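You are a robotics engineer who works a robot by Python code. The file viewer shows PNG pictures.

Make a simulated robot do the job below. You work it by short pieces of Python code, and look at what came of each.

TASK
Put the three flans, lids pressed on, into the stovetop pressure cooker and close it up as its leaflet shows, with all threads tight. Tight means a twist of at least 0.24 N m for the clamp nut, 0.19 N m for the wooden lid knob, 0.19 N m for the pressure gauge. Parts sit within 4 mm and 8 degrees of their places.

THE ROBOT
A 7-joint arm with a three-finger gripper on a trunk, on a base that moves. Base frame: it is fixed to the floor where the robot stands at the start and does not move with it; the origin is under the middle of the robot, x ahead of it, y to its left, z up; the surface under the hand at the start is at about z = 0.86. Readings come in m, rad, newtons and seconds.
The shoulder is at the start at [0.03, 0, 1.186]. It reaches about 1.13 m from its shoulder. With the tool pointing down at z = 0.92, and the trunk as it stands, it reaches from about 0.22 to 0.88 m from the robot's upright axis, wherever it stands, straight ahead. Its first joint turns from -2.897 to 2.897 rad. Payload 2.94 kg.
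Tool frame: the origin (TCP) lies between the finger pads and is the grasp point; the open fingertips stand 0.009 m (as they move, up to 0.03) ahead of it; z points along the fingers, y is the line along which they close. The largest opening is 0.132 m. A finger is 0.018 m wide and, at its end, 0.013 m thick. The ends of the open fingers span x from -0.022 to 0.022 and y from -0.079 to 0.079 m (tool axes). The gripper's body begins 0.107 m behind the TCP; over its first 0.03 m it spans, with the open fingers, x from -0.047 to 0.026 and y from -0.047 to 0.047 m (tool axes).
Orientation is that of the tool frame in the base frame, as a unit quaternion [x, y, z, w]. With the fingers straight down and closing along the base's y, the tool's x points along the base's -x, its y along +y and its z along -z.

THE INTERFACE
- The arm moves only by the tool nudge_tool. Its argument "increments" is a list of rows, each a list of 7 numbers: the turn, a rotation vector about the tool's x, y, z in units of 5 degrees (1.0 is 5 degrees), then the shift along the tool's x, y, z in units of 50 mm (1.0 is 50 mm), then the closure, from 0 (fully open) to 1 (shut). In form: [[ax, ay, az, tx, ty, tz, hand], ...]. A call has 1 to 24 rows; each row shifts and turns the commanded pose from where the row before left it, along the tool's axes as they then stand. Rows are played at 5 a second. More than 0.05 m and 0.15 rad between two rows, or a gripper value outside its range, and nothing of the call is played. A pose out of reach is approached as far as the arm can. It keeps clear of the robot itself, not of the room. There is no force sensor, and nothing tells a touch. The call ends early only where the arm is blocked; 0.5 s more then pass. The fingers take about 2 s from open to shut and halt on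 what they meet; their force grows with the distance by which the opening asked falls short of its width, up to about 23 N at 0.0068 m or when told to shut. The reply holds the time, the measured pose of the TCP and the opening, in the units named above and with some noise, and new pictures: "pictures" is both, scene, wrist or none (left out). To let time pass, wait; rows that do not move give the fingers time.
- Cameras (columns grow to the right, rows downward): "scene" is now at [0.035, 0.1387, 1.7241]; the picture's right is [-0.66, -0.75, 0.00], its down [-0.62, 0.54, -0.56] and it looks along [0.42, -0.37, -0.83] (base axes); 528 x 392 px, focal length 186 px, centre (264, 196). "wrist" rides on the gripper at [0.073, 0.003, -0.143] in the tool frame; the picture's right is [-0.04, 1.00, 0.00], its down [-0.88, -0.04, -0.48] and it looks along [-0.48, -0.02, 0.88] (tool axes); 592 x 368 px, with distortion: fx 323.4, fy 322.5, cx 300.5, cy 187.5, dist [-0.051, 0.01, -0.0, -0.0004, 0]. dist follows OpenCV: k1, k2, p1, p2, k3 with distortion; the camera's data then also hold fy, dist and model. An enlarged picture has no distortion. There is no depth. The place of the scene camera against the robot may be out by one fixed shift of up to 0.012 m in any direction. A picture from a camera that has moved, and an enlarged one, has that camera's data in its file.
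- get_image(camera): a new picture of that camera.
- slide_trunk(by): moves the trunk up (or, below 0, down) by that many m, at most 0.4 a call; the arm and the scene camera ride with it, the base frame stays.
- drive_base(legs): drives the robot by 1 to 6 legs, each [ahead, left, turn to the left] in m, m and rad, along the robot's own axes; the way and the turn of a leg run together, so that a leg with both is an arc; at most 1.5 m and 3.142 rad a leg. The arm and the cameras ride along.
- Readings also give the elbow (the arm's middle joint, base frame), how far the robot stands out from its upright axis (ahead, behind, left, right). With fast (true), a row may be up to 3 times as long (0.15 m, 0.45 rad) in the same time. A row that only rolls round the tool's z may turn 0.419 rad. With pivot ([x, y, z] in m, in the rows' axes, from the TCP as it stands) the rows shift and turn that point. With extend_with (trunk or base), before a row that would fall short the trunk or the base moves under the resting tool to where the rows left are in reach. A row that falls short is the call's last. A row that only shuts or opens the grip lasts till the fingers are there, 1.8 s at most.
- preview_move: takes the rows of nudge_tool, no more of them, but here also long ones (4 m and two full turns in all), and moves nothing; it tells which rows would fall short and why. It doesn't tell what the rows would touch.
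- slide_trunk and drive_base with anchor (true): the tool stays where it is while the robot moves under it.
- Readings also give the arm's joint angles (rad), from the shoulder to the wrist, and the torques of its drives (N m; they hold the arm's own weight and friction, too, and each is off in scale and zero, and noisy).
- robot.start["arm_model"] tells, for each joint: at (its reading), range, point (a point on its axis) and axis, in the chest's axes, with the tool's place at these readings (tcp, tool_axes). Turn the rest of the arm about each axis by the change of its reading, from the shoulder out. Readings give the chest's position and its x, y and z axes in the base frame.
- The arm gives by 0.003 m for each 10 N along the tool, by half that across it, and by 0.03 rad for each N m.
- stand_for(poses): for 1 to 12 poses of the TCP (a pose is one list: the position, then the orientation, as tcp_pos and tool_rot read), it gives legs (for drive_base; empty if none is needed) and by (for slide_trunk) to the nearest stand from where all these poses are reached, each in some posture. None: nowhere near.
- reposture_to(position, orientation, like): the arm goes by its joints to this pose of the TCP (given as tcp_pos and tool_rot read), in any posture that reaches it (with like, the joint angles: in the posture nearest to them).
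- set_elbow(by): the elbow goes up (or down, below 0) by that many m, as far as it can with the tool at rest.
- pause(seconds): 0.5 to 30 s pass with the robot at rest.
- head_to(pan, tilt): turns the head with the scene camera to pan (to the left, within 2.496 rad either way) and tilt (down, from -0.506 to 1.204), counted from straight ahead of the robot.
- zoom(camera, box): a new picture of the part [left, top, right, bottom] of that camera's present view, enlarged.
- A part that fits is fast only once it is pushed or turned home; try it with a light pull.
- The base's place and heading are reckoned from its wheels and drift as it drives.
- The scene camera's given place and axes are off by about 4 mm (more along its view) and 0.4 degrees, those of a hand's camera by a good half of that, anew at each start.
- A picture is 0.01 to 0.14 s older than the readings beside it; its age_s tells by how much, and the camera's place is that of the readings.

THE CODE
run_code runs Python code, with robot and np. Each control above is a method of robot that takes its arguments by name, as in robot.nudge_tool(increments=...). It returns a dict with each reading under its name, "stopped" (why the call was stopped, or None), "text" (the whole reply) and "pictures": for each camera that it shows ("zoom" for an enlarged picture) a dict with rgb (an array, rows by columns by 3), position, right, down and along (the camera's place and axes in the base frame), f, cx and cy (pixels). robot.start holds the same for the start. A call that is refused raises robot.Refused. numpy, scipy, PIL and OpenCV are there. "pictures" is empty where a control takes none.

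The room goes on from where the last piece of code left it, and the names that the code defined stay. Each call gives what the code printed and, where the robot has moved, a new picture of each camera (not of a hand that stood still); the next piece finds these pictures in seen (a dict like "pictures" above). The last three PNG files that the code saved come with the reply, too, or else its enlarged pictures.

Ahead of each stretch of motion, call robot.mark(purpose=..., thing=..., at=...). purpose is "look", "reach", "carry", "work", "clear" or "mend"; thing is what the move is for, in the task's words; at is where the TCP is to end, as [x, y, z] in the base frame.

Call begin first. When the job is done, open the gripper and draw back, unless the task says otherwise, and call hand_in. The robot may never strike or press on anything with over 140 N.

Request:
begin()

```text
The code runs in /workdir/runs/start0.
clock: 0.0
tcp_pos: [0.4896, -0.0921, 1.2391]
tool_rot: [0.0, 1.0, 0.0, 0.0]
opening: 0.1321
joint angles: [0.199, -0.079, 0.264, 1.756, 0.0, 1.197, -0.199]
joint torques: [0.45, -16.85, -18.17, -14.44, 0.14, 0.02, 0.26]
elbow: [0.0903, -0.0131, 1.6199]
trunk travel left (down, up): [-0.25, 0.29]
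robot x, y, heading: [0.0008, 0.0019, 0.005]
stands out: [0.542, 0.27, 0.27, 0.27]
chest position: [0.0038, 0.0004, 1.1862]
chest axes: [[1.0, 0.0, -0.0032], [0.0, 1.0, -0.0004], [0.0032, 0.0004, 1.0]]
head pan, tilt: [-0.717, 0.969]
at 0 s; pictures: scene, wrist
```

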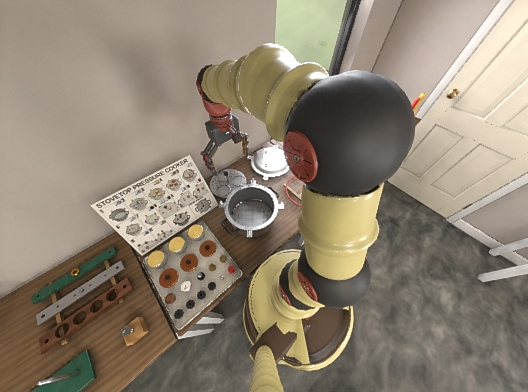

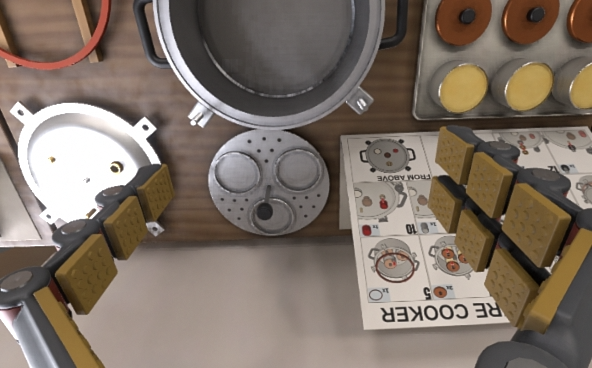

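```python
import json
print(robot.start.keys())
print(robot.start['arm_model'])
from PIL import Image
def sv(p,name,scale=1):
    im=Image.fromarray(p['rgb'].astype('uint8'))
    if scale!=1: im=im.resize((im.width*scale,im.height*scale),Image.LANCZOS)
    im.save(name)
r=robot.zoom(camera='scene',box=[85,145,225,260])
print(r['text'])
print(r['pictures']['zoom']['rgb'].shape)
sv(r['pictures']['zoom'],'a.png',2)
r=robot.zoom(camera='scene',box=[130,215,250,340])
sv(r['pictures']['zoom'],'b.png',2)
r=robot.zoom(camera='scene',box=[200,130,320,245])
sv(r['pictures']['zoom'],'c.png',2)
```

```text
dict_keys(['stopped', 'text', 'clock', 'tcp_pos', 'tool_rot', 'opening', 'joint angles', 'joint torques', 'elbow', 'trunk travel left (down, up)', 'robot x, y, heading', 'stands out', 'chest position', 'chest axes', 'head pan, tilt', 'pictures', 'arm_model'])
{'at': [0.19932, -0.07784, 0.26337, 1.75632, 0.00035, 1.19747, -0.19949], 'range': [[-2.86234, 2.86234], [-1.46608, 2.05949], [-0.45379, 1.65806], [0.03491, 2.56563], [-2.86234, 2.86234], [-2.00713, 2.00713], [-3.00197, 3.00197]], 'point': [[0.0268, -0.0004, -0.1768], [0.0262, -0.0005, 0.0012], [0.0085, 0.0029, 0.224], [0.0883, -0.0134, 0.4364], [0.2238, -0.0408, 0.4276], [0.4805, -0.0925, 0.3266], [0.4809, -0.0925, 0.2566]], 'axis': [[0.0032, 0.0004, -1.0], [0.198, 0.9802, 0.001], [0.198, 0.9802, 0.001], [0.198, 0.9802, 0.001], [0.9146, -0.1843, -0.3599], [0.1981, 0.9802, 0.0014], [0.0054, 0.0003, -1.0]], 'slides': [False, False, False, False, False, False, False], 'tcp': [0.482, -0.0925, 0.0586], 'tool_axes': [[-1.0, -0.0001, -0.0054], [-0.0001, 1.0, 0.0003], [0.0054, 0.0003, -1.0]]}
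3.41 times; it has an f, cx and cy of its own
(392, 528, 3)
at 0 s; pictures: a.png, b.png, c.png
```

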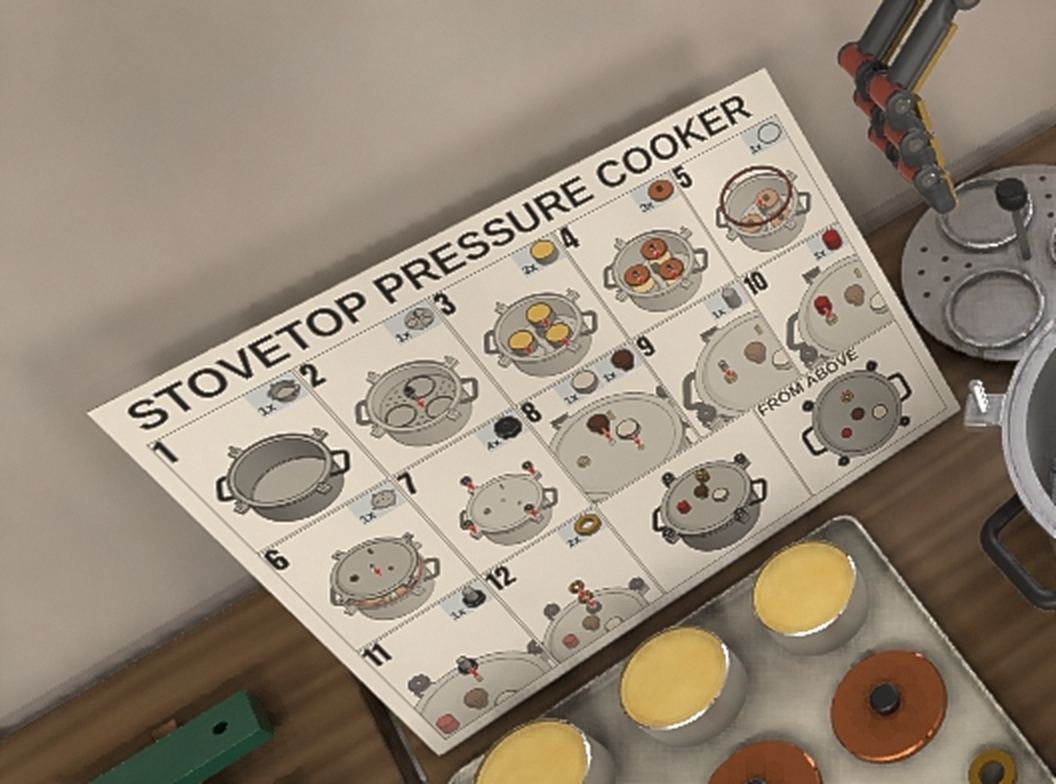

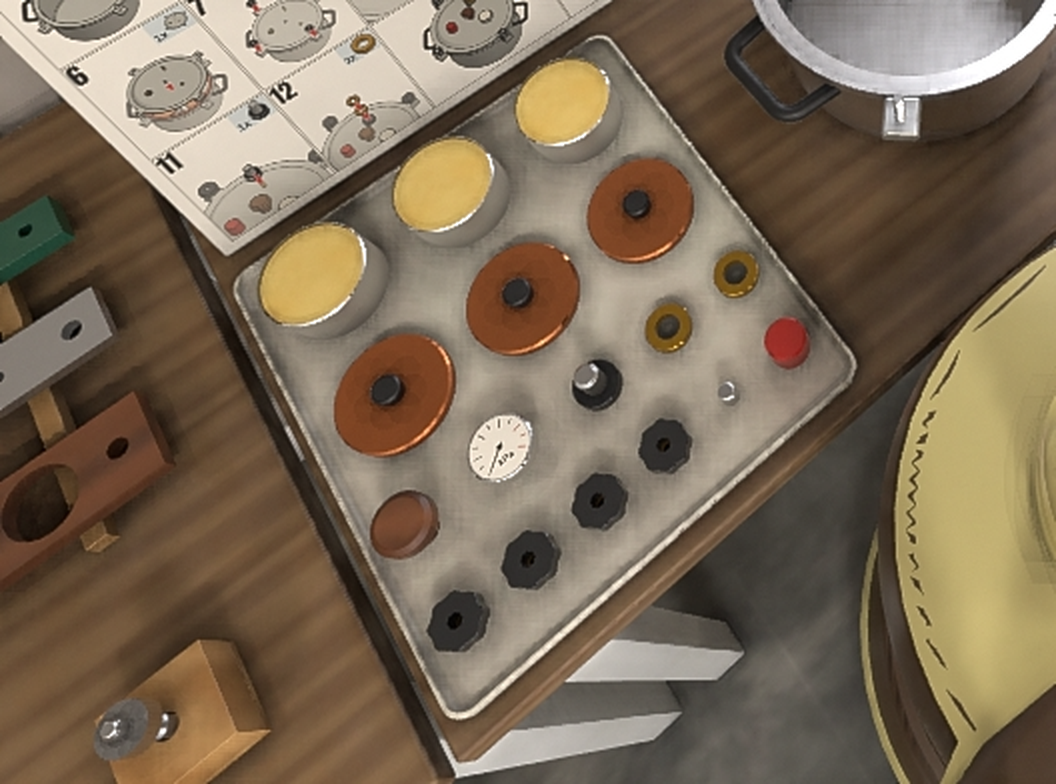

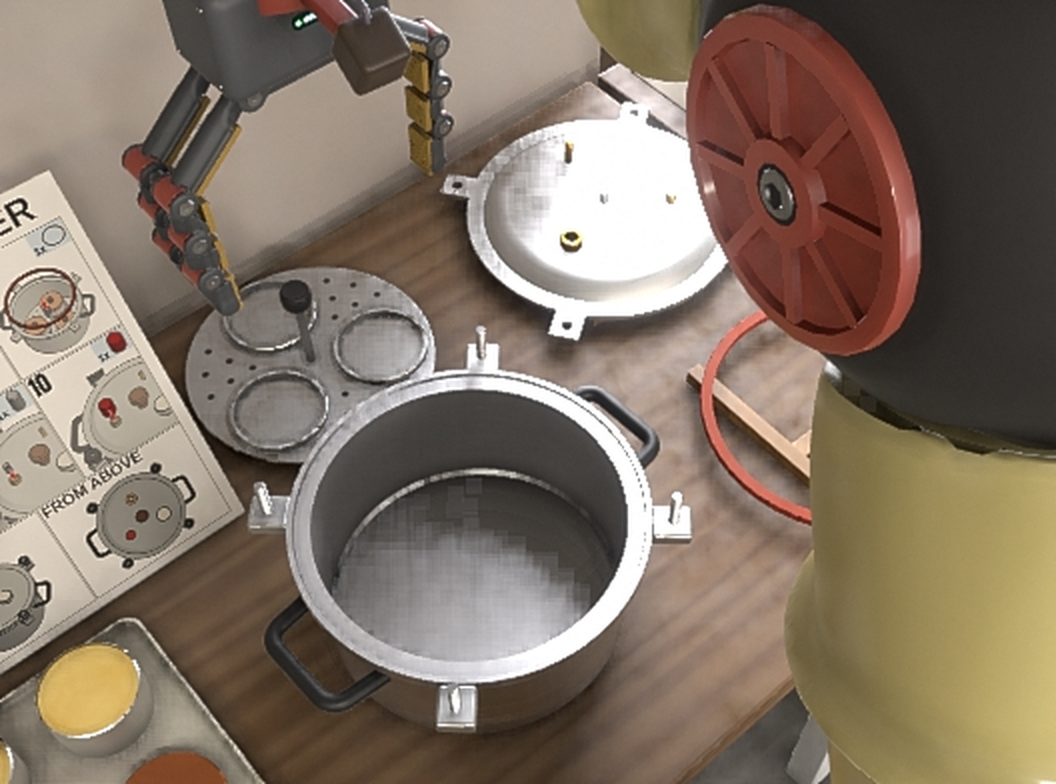

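```python
def zm(cam,box,name=None,scale=2):
    r=robot.zoom(camera=cam,box=list(map(float,box)))
    p=r['pictures']['zoom']
    if name: sv(p,name,scale)
    return p
zm('scene',[95,185,170,250],'a.png')
zm('scene',[135,160,215,220],'b.png')
zm('scene',[150,180,222,238],'c.png')
```

```text
at 0 s; pictures: a.png, b.png, c.png
```

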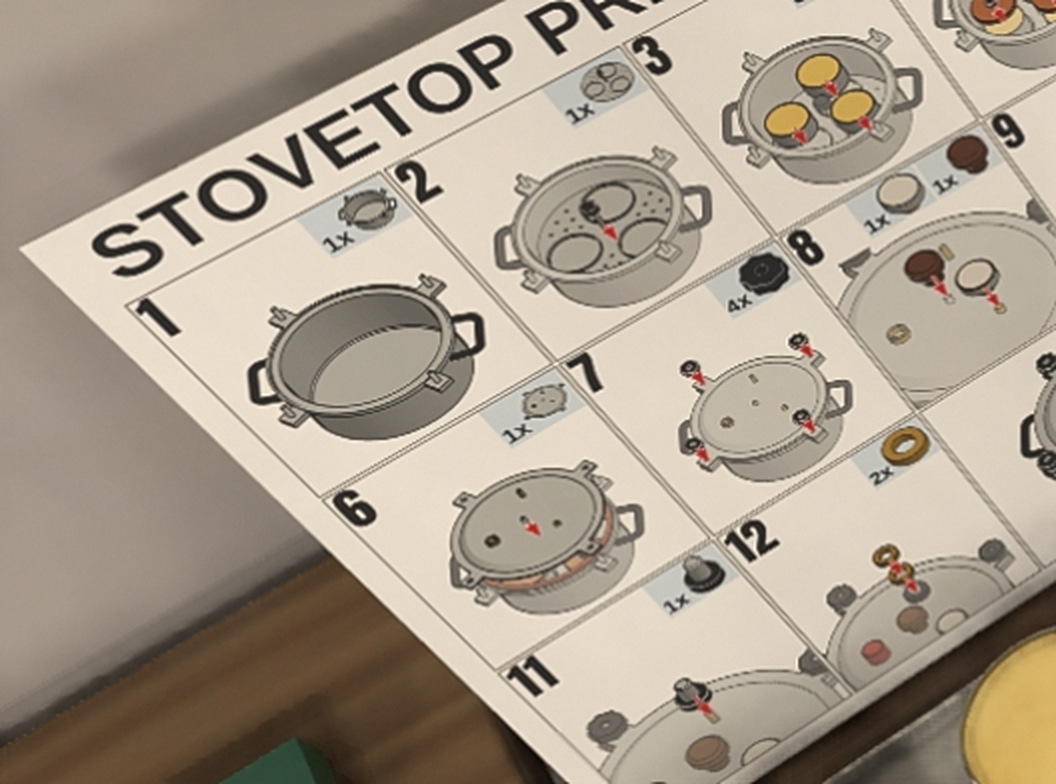

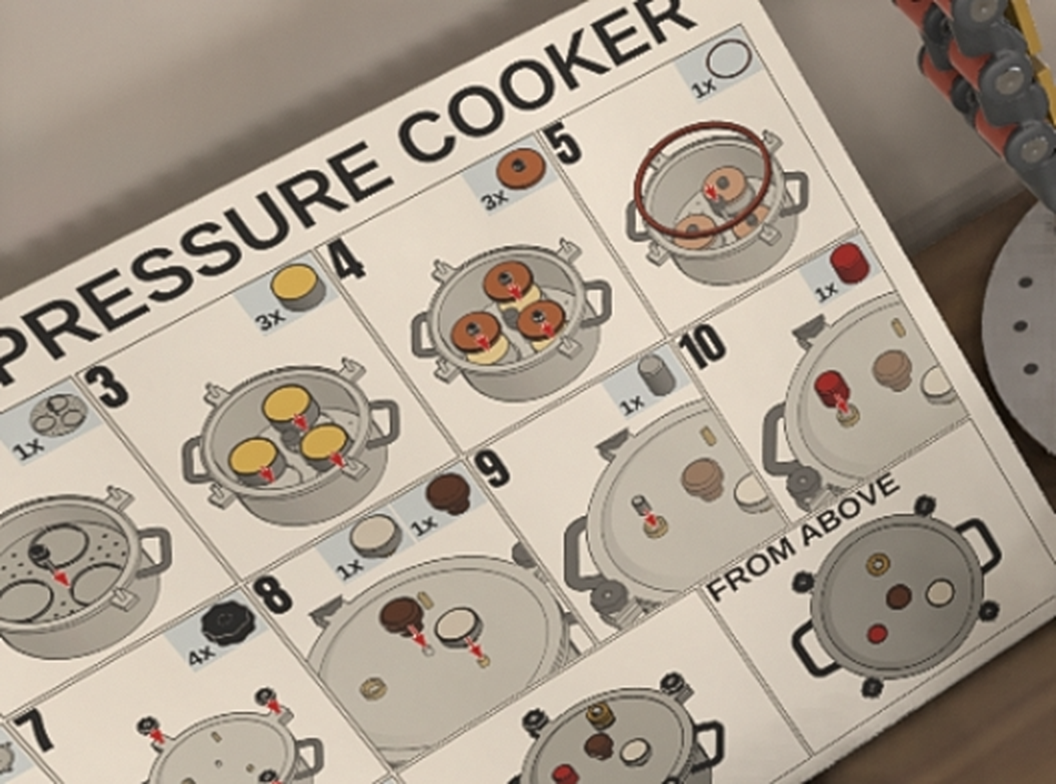

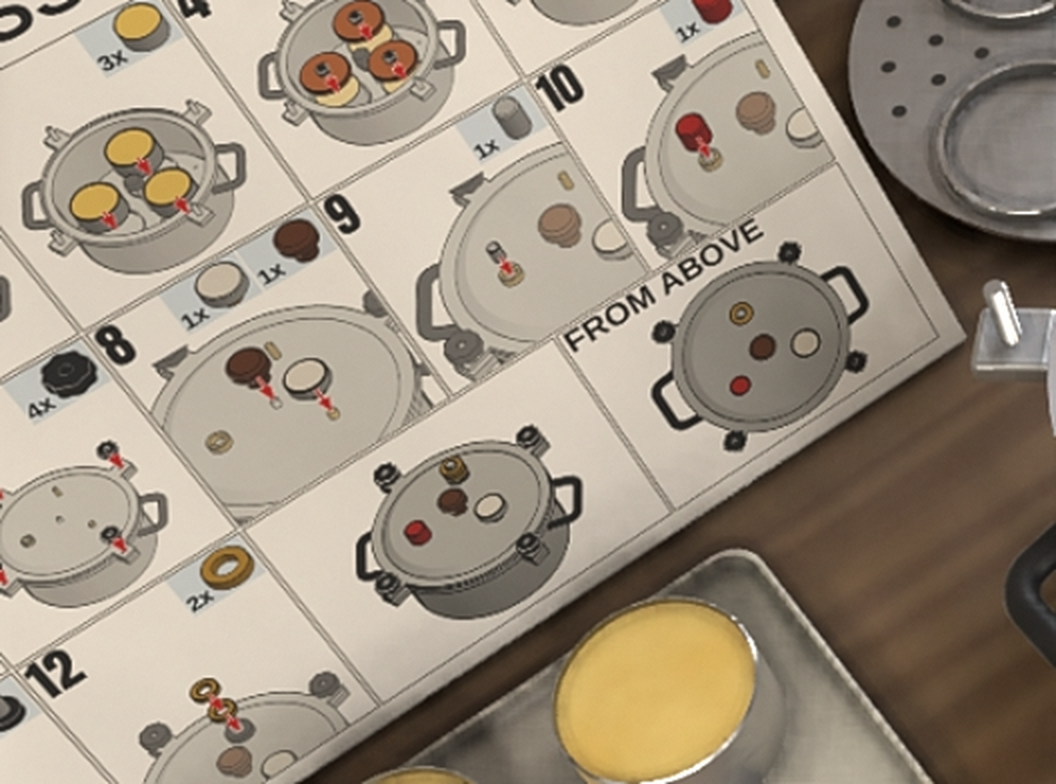

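```python
zm('wrist',[335,125,500,290],'a.png')
zm('wrist',[0,90,180,245],'b.png')
zm('wrist',[180,100,360,245],'c.png')
```

```text
at 0 s; pictures: a.png, b.png, c.png
```

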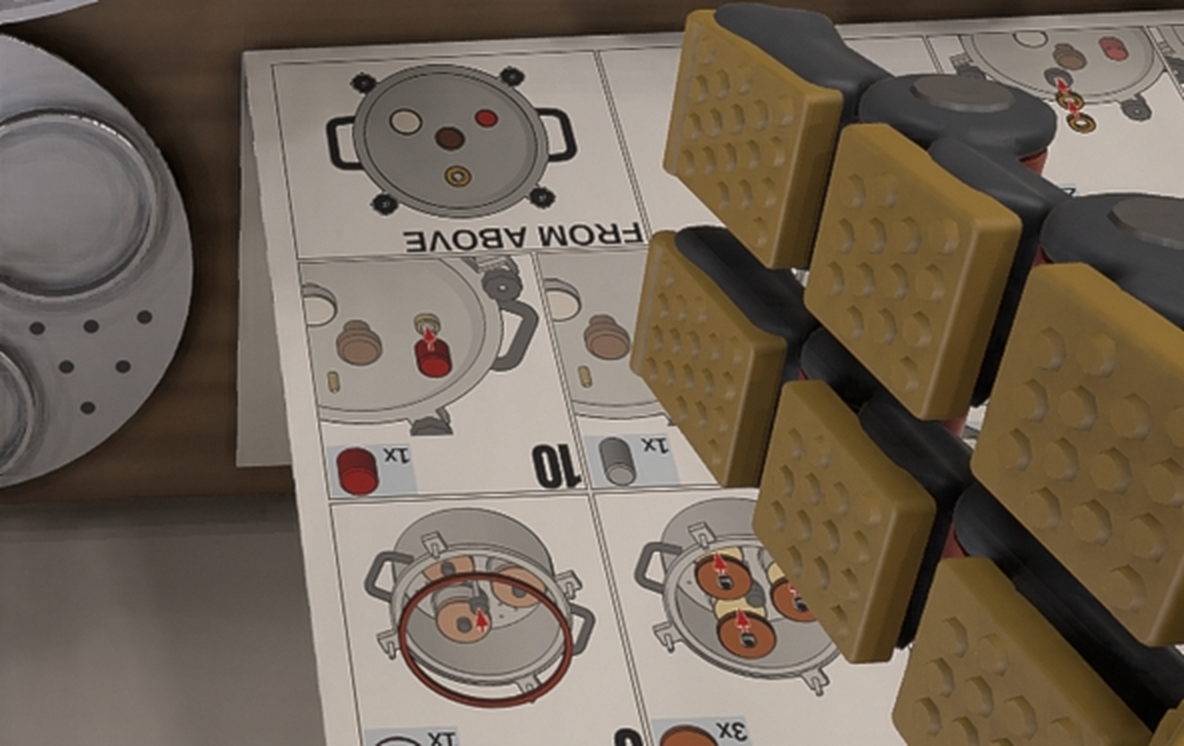

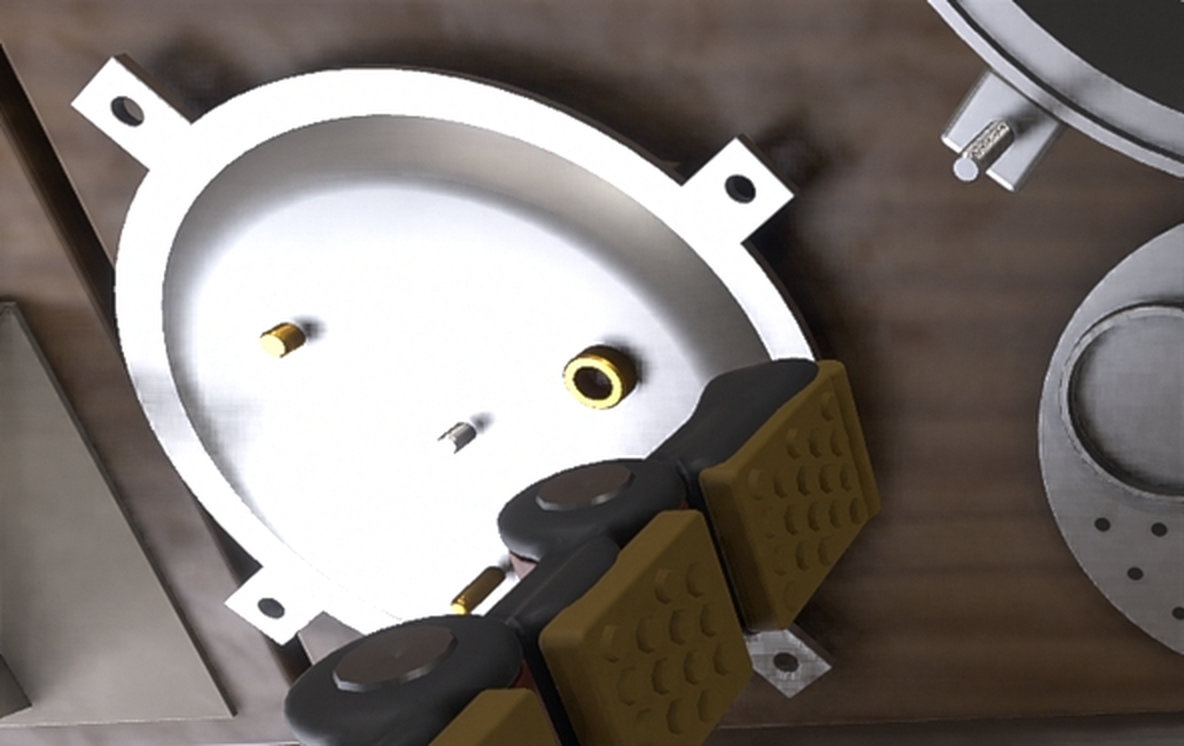

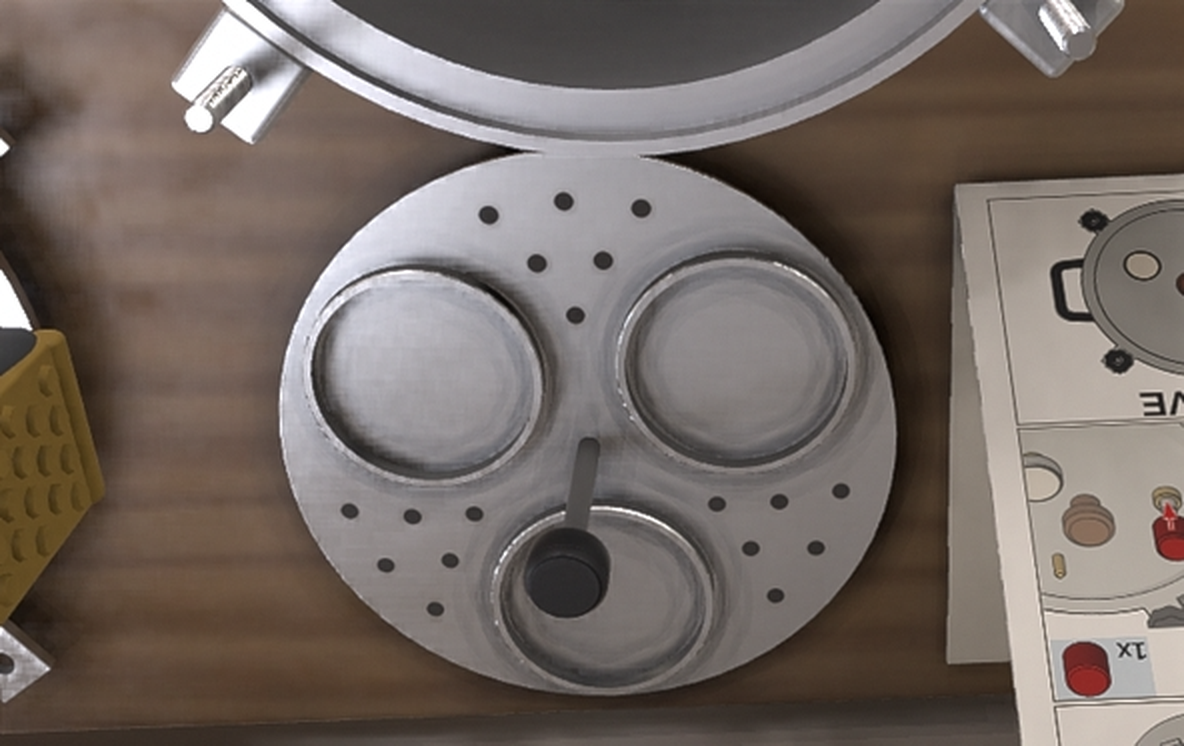

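```python
import cv2, pickle
from scipy.spatial.transform import Rotation as Rot
from scipy.optimize import least_squares
np.set_printoptions(precision=4,suppress=True,linewidth=150)
S0=robot.start['pictures']
for k in S0: print(k,{a:b for a,b in S0[k].items() if a!='rgb'})
p=zm('wrist',[180,100,360,245]); print({a:b for a,b in p.items() if a!='rgb'})
zm('scene',[160,255,235,320],'a.png')
zm('scene',[135,235,210,300],'b.png')
zm('scene',[170,218,245,283],'c.png')
```

```text
scene {'position': array([0.035 , 0.1387, 1.7241]), 'right': array([-0.6578, -0.7532,  0.0024]), 'down': array([-0.6228,  0.5422, -0.5641]), 'along': array([ 0.4236, -0.3726, -0.8257]), 'f': 186.3, 'cx': 264.0, 'cy': 196.0, 'age_s': 0.034}
wrist {'position': array([ 0.4174, -0.09  ,  1.3816]), 'right': array([ 0.0429,  0.9991, -0.0011]), 'down': array([ 0.88  , -0.0373,  0.4734]), 'along': array([ 0.4729, -0.0213, -0.8808]), 'f': 323.4, 'cx': 300.5, 'cy': 187.5, 'fy': 322.5, 'dist': array([-0.051 ,  0.01  , -0.    , -0.0004,  0.    ]), 'model': 'radial', 'age_s': 0.052}
{'position': array([ 0.4174, -0.09  ,  1.3816]), 'right': array([ 0.0429,  0.9991, -0.0011]), 'down': array([ 0.88  , -0.0373,  0.4734]), 'along': array([ 0.4729, -0.0213, -0.8808]), 'f': 822.5, 'cx': 374.6, 'cy': 225.3, 'age_s': 0.052}
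at 0 s; pictures: a.png, b.png, c.png
```

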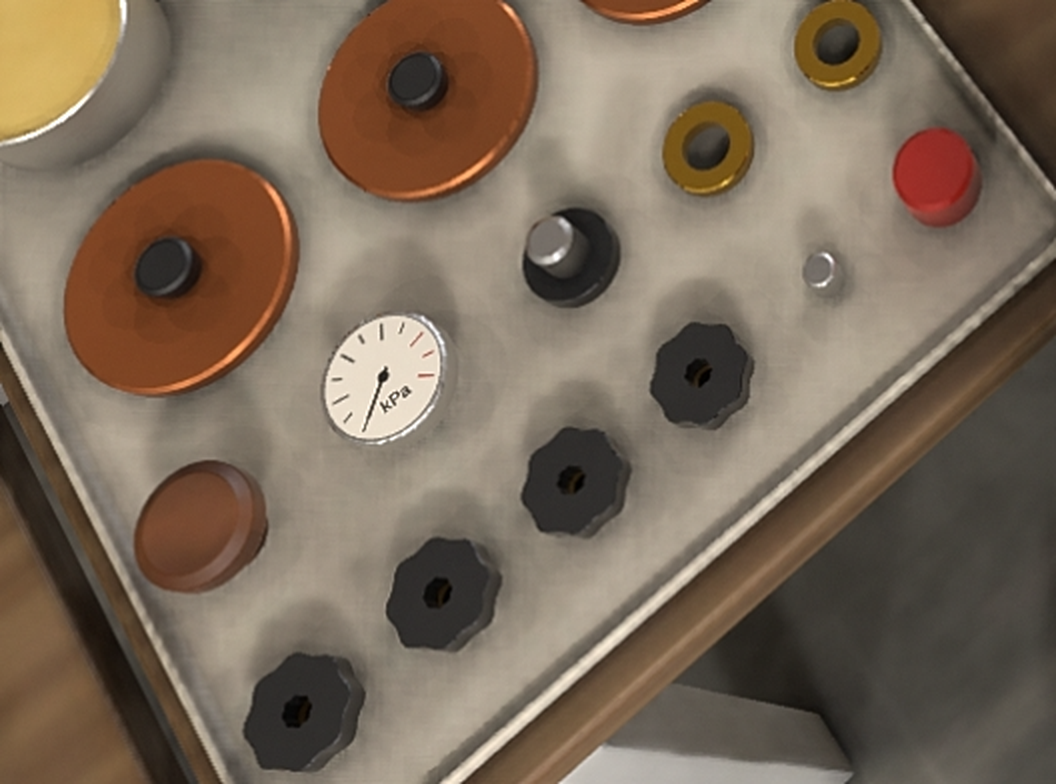

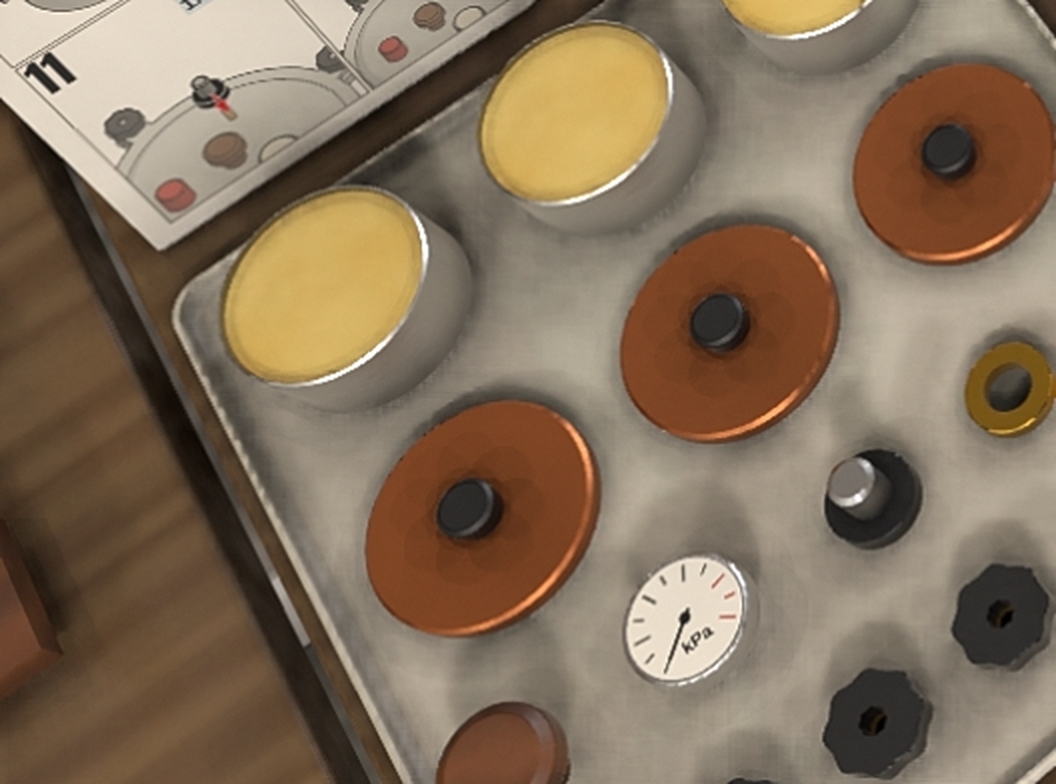

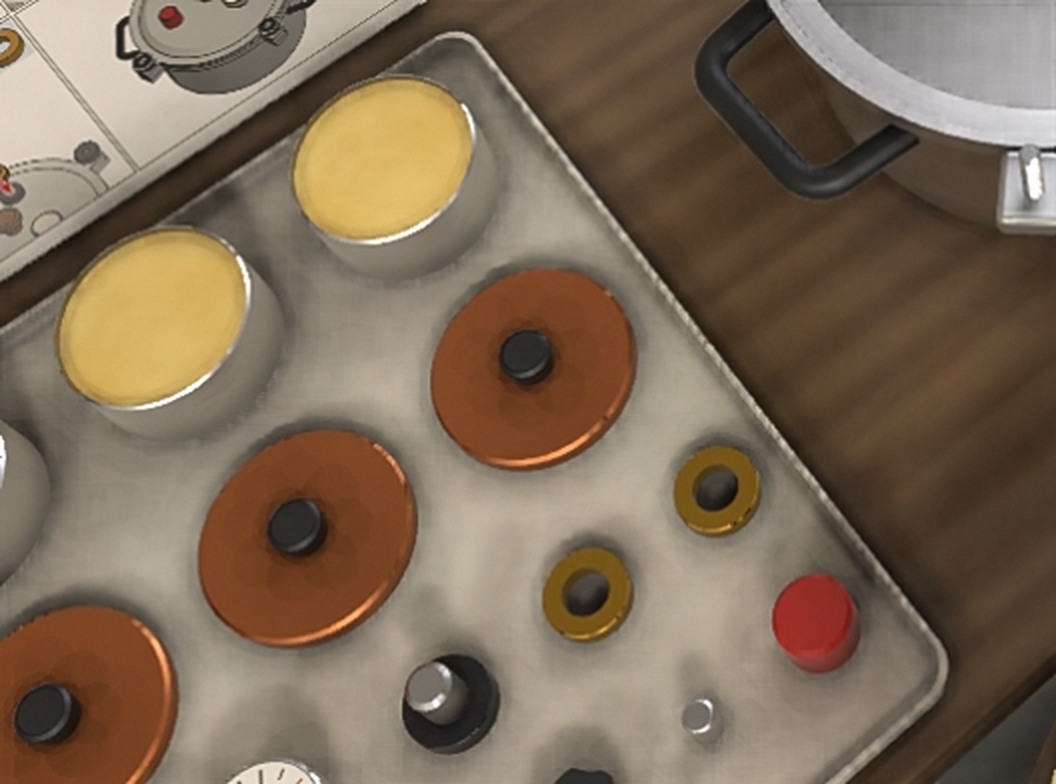

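```python
from PIL import ImageDraw
def ray(p,u,v):
    f=p['f']; fy=p.get('fy',f)
    x=(u-p['cx'])/f; y=(v-p['cy'])/fy
    if 'dist' in p:
        K=np.array([[f,0,p['cx']],[0,fy,p['cy']],[0,0,1.]])
        x,y=cv2.undistortPoints(np.array([[[u,v]]],float),K,np.array(p['dist'],float))[0,0]
    d=x*np.array(p['right'])+y*np.array(p['down'])+np.array(p['along'])
    return np.array(p['position'],float),d/np.linalg.norm(d)
def onz(p,u,v,z):
    o,d=ray(p,u,v); return o+d*(z-o[2])/d[2]
def proj(p,X):
    X=np.asarray(X,float); D=X-np.array(p['position'])
    z=D@np.array(p['along']); x=D@np.array(p['right'])/z; y=D@np.array(p['down'])/z
    f=p['f']; fy=p.get('fy',f)
    if 'dist' in p:
        k1,k2,p1,p2,k3=p['dist']; r2=x*x+y*y; k=1+k1*r2+k2*r2*r2+k3*r2**3
        x,y=x*k+2*p1*x*y+p2*(r2+2*x*x), y*k+p1*(r2+2*y*y)+2*p2*x*y
    return np.stack([f*x+p['cx'],fy*y+p['cy']],-1)
def tri(obs):
    A=np.zeros((3,3));b=np.zeros(3);rs=[]
    for p,u,v in obs:
        o,d=ray(p,u,v);M=np.eye(3)-np.outer(d,d);A+=M;b+=M@o;rs.append((o,M))
    X=np.linalg.solve(A,b)
    return X,np.array([np.linalg.norm(M@(X-o)) for o,M in rs])
s_c=zm('scene',[200,130,320,245]); w_b=zm('wrist',[0,90,180,245]); w_c=zm('wrist',[180,100,360,245])
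pts={'stud FR tip':[(s_c,481/2,330/2),(w_c,198/2,118/2)],
'stud FL tip':[(s_c,259/2,486/2),(w_c,1078/2,44/2)],
'rack knob':[(s_c,294/2,292/2),(w_c,564/2,585/2)],
'rack stem base':[(s_c,311/2,359/2),(w_c,590/2,443/2)],
'lid socket':[(s_c,571/2,239/2),(w_b,593/2,379/2)],
'lid gauge':[(s_c,670/2,197/2),(w_b,276/2,344/2)],
'lid ctr':[(s_c,603/2,196/2),(w_b,452/2,442/2)],
'lid vent':[(s_c,568/2,144/2),(w_b,459/2,608/2)],
'lid hole NL':[(s_c,567/2,325/2),(w_b,740/2,188/2)],
'lid hole FL':[(s_c,458/2,185/2),(w_b,786/2,662/2)],
'lid hole FR':[(s_c,634/2,112/2),(w_b,271/2,607/2)],
}
for k,o in pts.items(): print(k,*tri(o))
for k,(u,v,z) in {'flan1':(195,232,.91),'flan2':(177,245,.91),'flan3':(156,260,.91),'nut1':(182,314,.88),'red':(231,270,.88),'gasket':(286,188,.88),'pot':(251,208,1.0)}.items():
    print(k,onz(S0['scene'],u,v,z))
zm('wrist',[0,0,200,110],'a.png')
zm('wrist',[130,0,420,140],'b.png')
zm('wrist',[400,0,592,125],'c.png')
```

```text
stud FR tip [ 0.5319 -0.2277  0.9862] [0.0035 0.0035]
stud FL tip [ 0.5189 -0.0179  0.9961] [0.0005 0.0005]
rack knob [ 0.7157 -0.1659  0.9159] [0.0004 0.0004]
rack stem base [ 0.7026 -0.1615  0.8411] [0.0009 0.0009]
lid socket [ 0.6267 -0.4051  0.894 ] [0.0071 0.0071]
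lid gauge [ 0.6013 -0.5008  0.9058] [0.0083 0.0083]
lid ctr [ 0.6441 -0.4581  0.9017] [0.0076 0.0076]
lid vent [ 0.6978 -0.4611  0.9262] [0.0077 0.0077]
lid hole NL [ 0.5693 -0.3499  0.8657] [0.0053 0.0053]
lid hole FL [ 0.794  -0.4043  0.8357] [0.0052 0.0052]
lid hole FR [ 0.7102 -0.5557  0.901 ] [0.0066 0.0066]
flan1 [0.5109 0.1484 0.91  ]
flan2 [0.5083 0.2403 0.91  ]
flan3 [0.5063 0.3383 0.91  ]
nut1 [0.2622 0.3542 0.88  ]
red [0.2703 0.1196 0.88  ]
gasket [ 0.4276 -0.3721  0.88  ]
pot [ 0.3956 -0.1007  1.    ]
at 0 s; pictures: a.png, b.png, c.png
```

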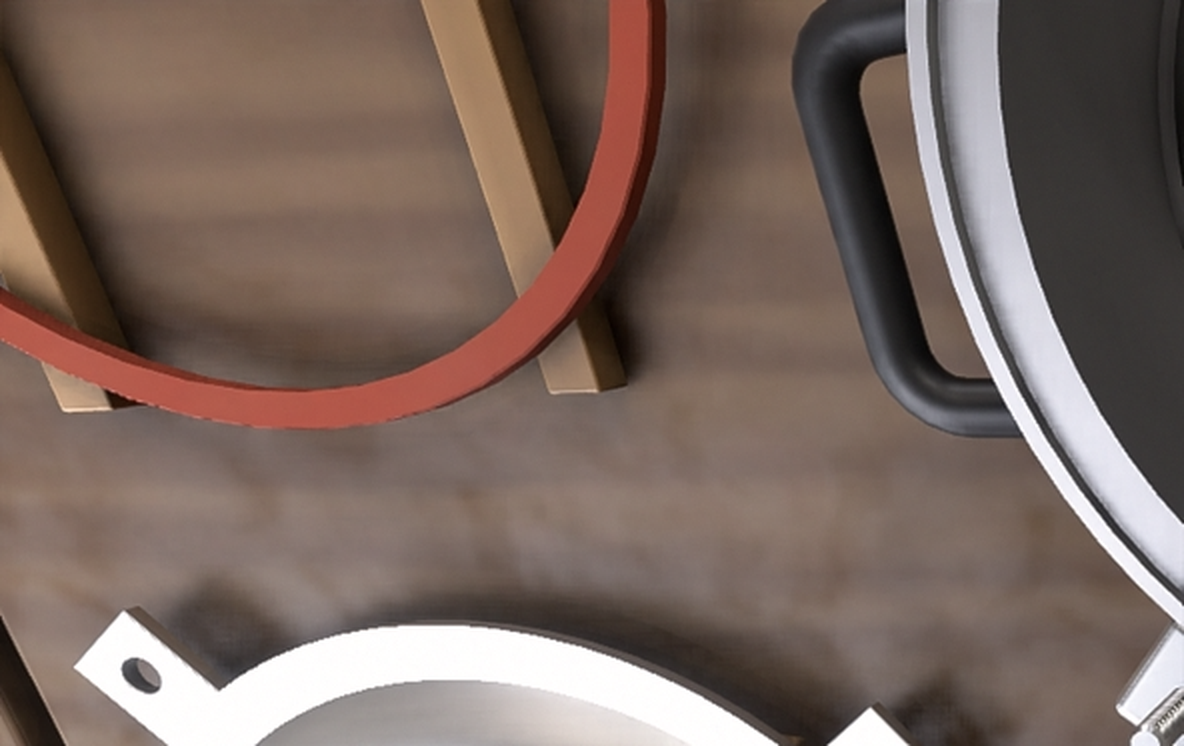

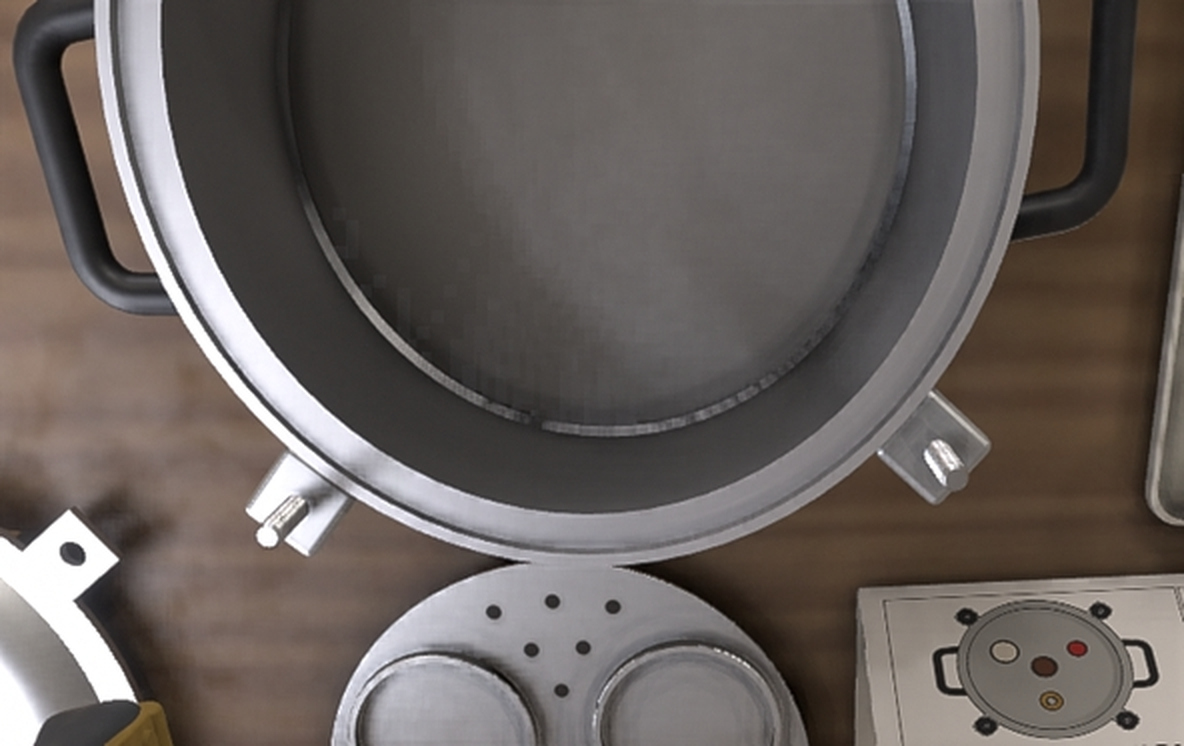

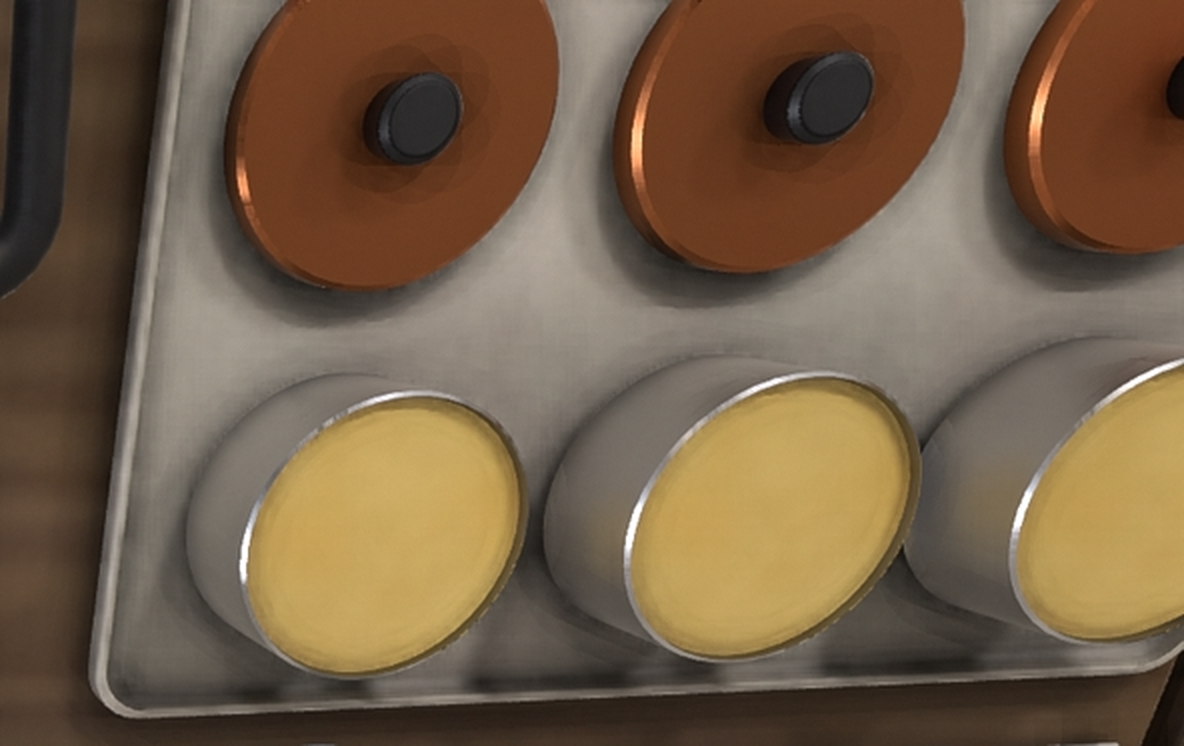

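```python
for i in range(5):
    r=robot.get_image(camera='wrist'); p=r['pictures']['wrist']
    print(r.keys() if i==0 else '', np.array(p['position']).tolist(), np.array(p['right']).tolist(),np.array(p['along']).tolist(),p['age_s'])
print(r['text'])
print(robot.start['tcp_pos'],robot.start['tool_rot'])
print([m for m in dir(robot) if not m.startswith('_')])
r=robot.preview_move(increments=[[0,0,0,-4,-1,4,0]])
print(r['text'])
zm('wrist',[0,140,230,368],'a.png')
zm('wrist',[380,110,592,368],'b.png')
zm('scene',[180,60,290,180],'c.png')
```

```text
dict_keys(['stopped', 'text', 'taken', 'pictures']) [0.4174, -0.09, 1.3816] [0.0429, 0.9991, -0.0011] [0.4729, -0.0213, -0.8808] 0.052
 [0.4174, -0.09, 1.3816] [0.0429, 0.9991, -0.0011] [0.4729, -0.0213, -0.8808] 0.052
 [0.4174, -0.09, 1.3816] [0.0429, 0.9991, -0.0011] [0.4729, -0.0213, -0.8808] 0.052
 [0.4174, -0.09, 1.3816] [0.0429, 0.9991, -0.0011] [0.4729, -0.0213, -0.8808] 0.052
 [0.4174, -0.09, 1.3816] [0.0429, 0.9991, -0.0011] [0.4729, -0.0213, -0.8808] 0.052
taken
[0.4896, -0.0921, 1.2391] [0.0, 1.0, 0.0, 0.0]
['Refused', 'start']
every row is in reach
at 0 s; pictures: scene, wrist, a.png, b.png, c.png
```

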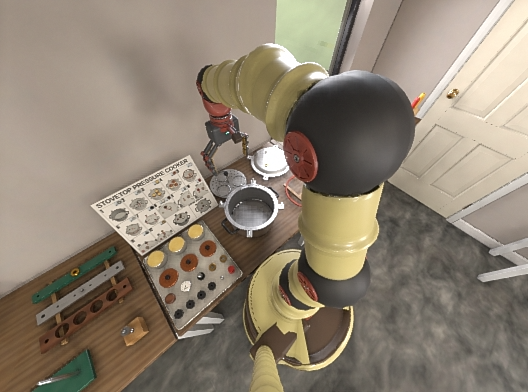

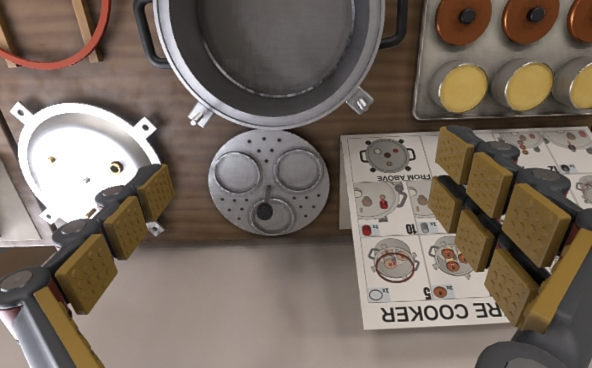

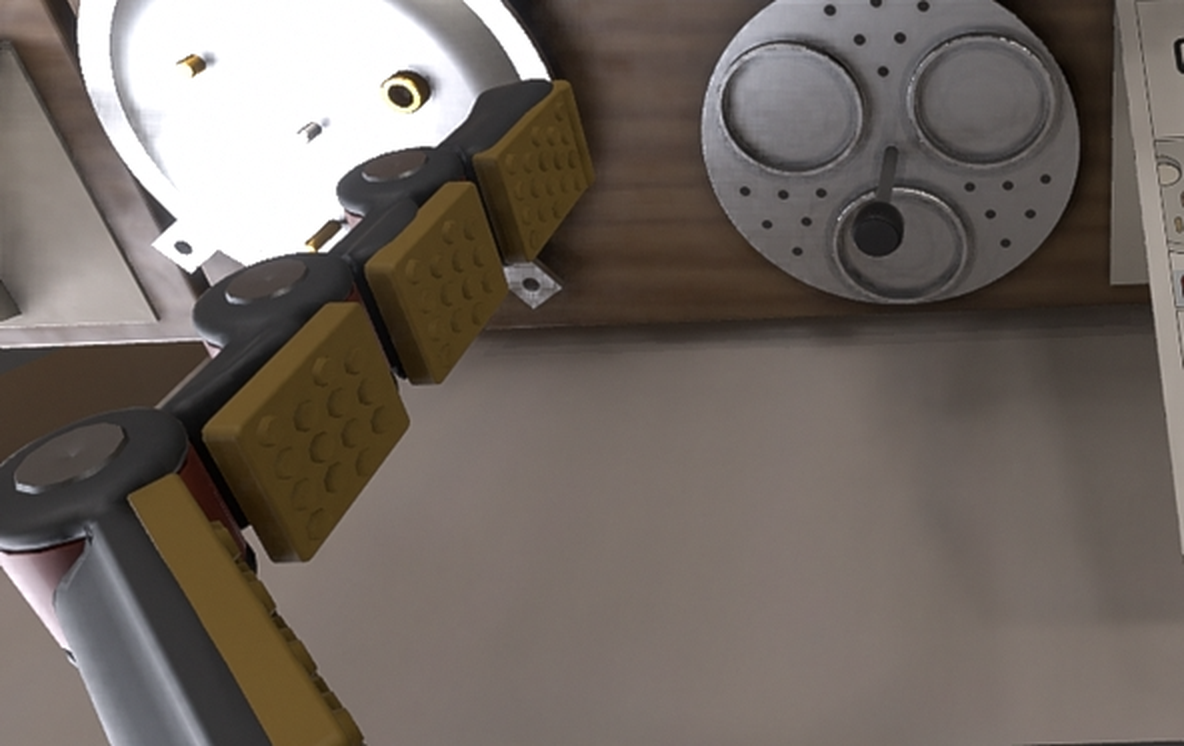

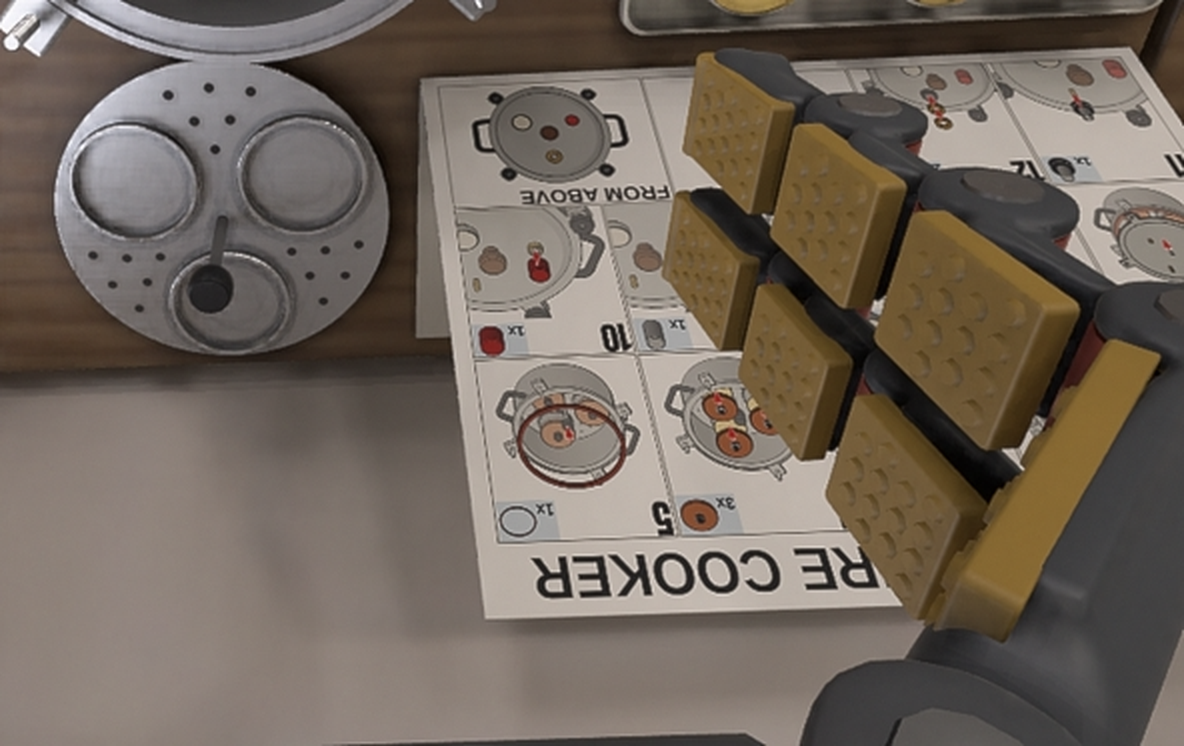

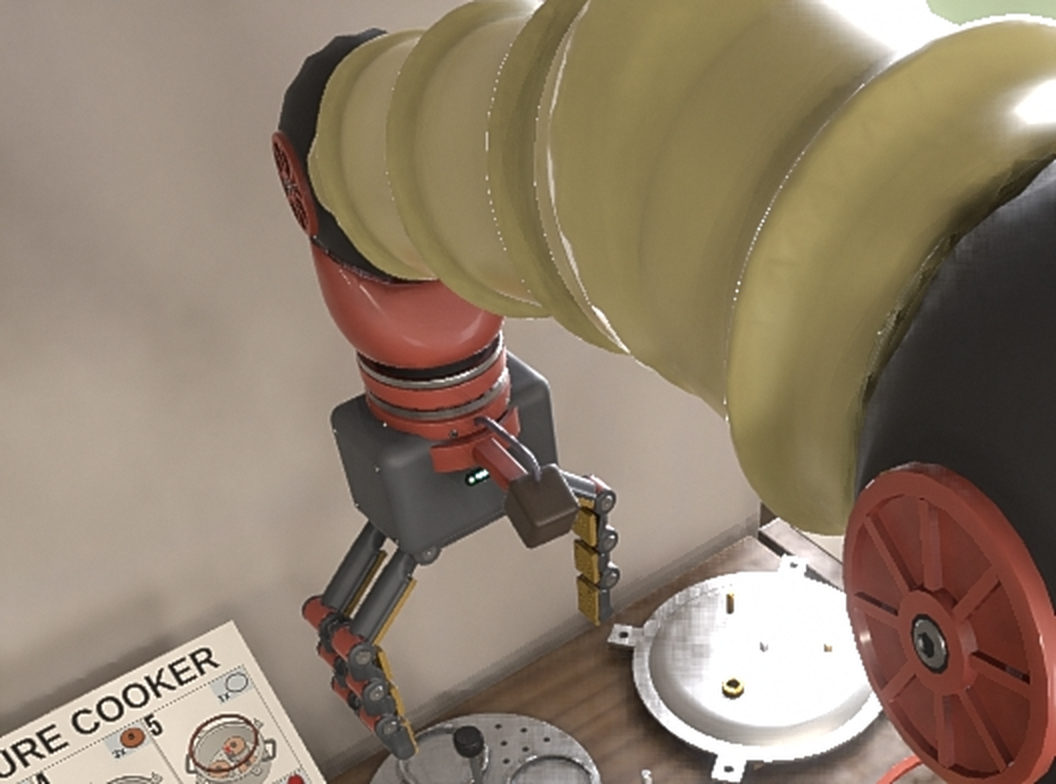

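```python
import time
VIEWS={}
def cap(name,cam='wrist',n=3,box=None):
    W,H=(592,368) if cam=='wrist' else (528,392)
    if box is None: box=[0,0,W,H]
    x0,y0,x1,y1=box; tw=W/n; th=H/n
    nx=int(np.ceil((x1-x0)/(tw*0.94)-0.07)); ny=int(np.ceil((y1-y0)/(th*0.94)-0.07))
    xs=np.linspace(x0,x1-tw,max(nx,1)) if nx>1 else [np.clip((x0+x1-tw)/2,0,W-tw)]
    ys=np.linspace(y0,y1-th,max(ny,1)) if ny>1 else [np.clip((y0+y1-th)/2,0,H-th)]
    tiles=[zm(cam,[x,y,x+tw,y+th]) for y in ys for x in xs]
    F=(323.4 if cam=='wrist' else 186.3)*n
    lo=np.min([[(-t['cx'])/t['f'],(-t['cy'])/t['f']] for t in tiles],0); hi=np.max([[(W-t['cx'])/t['f'],(H-t['cy'])/t['f']] for t in tiles],0)
    cx,cy=-lo*F; w,h=np.ceil((hi-lo)*F).astype(int)
    acc=np.zeros((h,w,3),np.float32); ws=np.zeros((h,w),np.float32)
    wx=np.minimum(np.arange(W)+.5,W-.5-np.arange(W)); wy=np.minimum(np.arange(H)+.5,H-.5-np.arange(H))
    wt=np.minimum(np.minimum.outer(wy,wx),25).astype(np.float32)**2
    for t in tiles:
        s=F/t['f']; M=np.array([[s,0,cx-s*t['cx']],[0,s,cy-s*t['cy']]])
        a=cv2.warpAffine(t['rgb'].astype(np.float32),M,(w,h),flags=cv2.INTER_CUBIC,borderMode=cv2.BORDER_REPLICATE); b=cv2.warpAffine(wt,M,(w,h))
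        acc+=a*b[...,None]; ws+=b
    p={k:np.array(tiles[0][k],float) for k in ('position','right','down','along')}
    p.update(rgb=np.clip(acc/np.maximum(ws,1e-6)[...,None],0,255).astype('uint8'),f=F,cx=cx,cy=cy,cam=cam,name=name,valid=ws>1e-3)
    p['raw']={k:p[k].copy() for k in ('position','right','down','along')}
    p['state']=dict(LAST)
    VIEWS[name]=p
    return p
LAST={k:v for k,v in robot.start.items() if k not in('pictures','text')}
t=time.time(); w0=cap('w0'); print(time.time()-t,w0['rgb'].shape)
t=time.time(); s0=cap('s0','scene',5,[85,125,325,340]); print(time.time()-t,s0['rgb'].shape)
sv(w0,'a.png'); sv(s0,'b.png')
```

```text
9.272516250610352 (1163, 1869, 3)
3.7260706424713135 (1075, 1200, 3)
at 0 s; pictures: a.png, b.png
```

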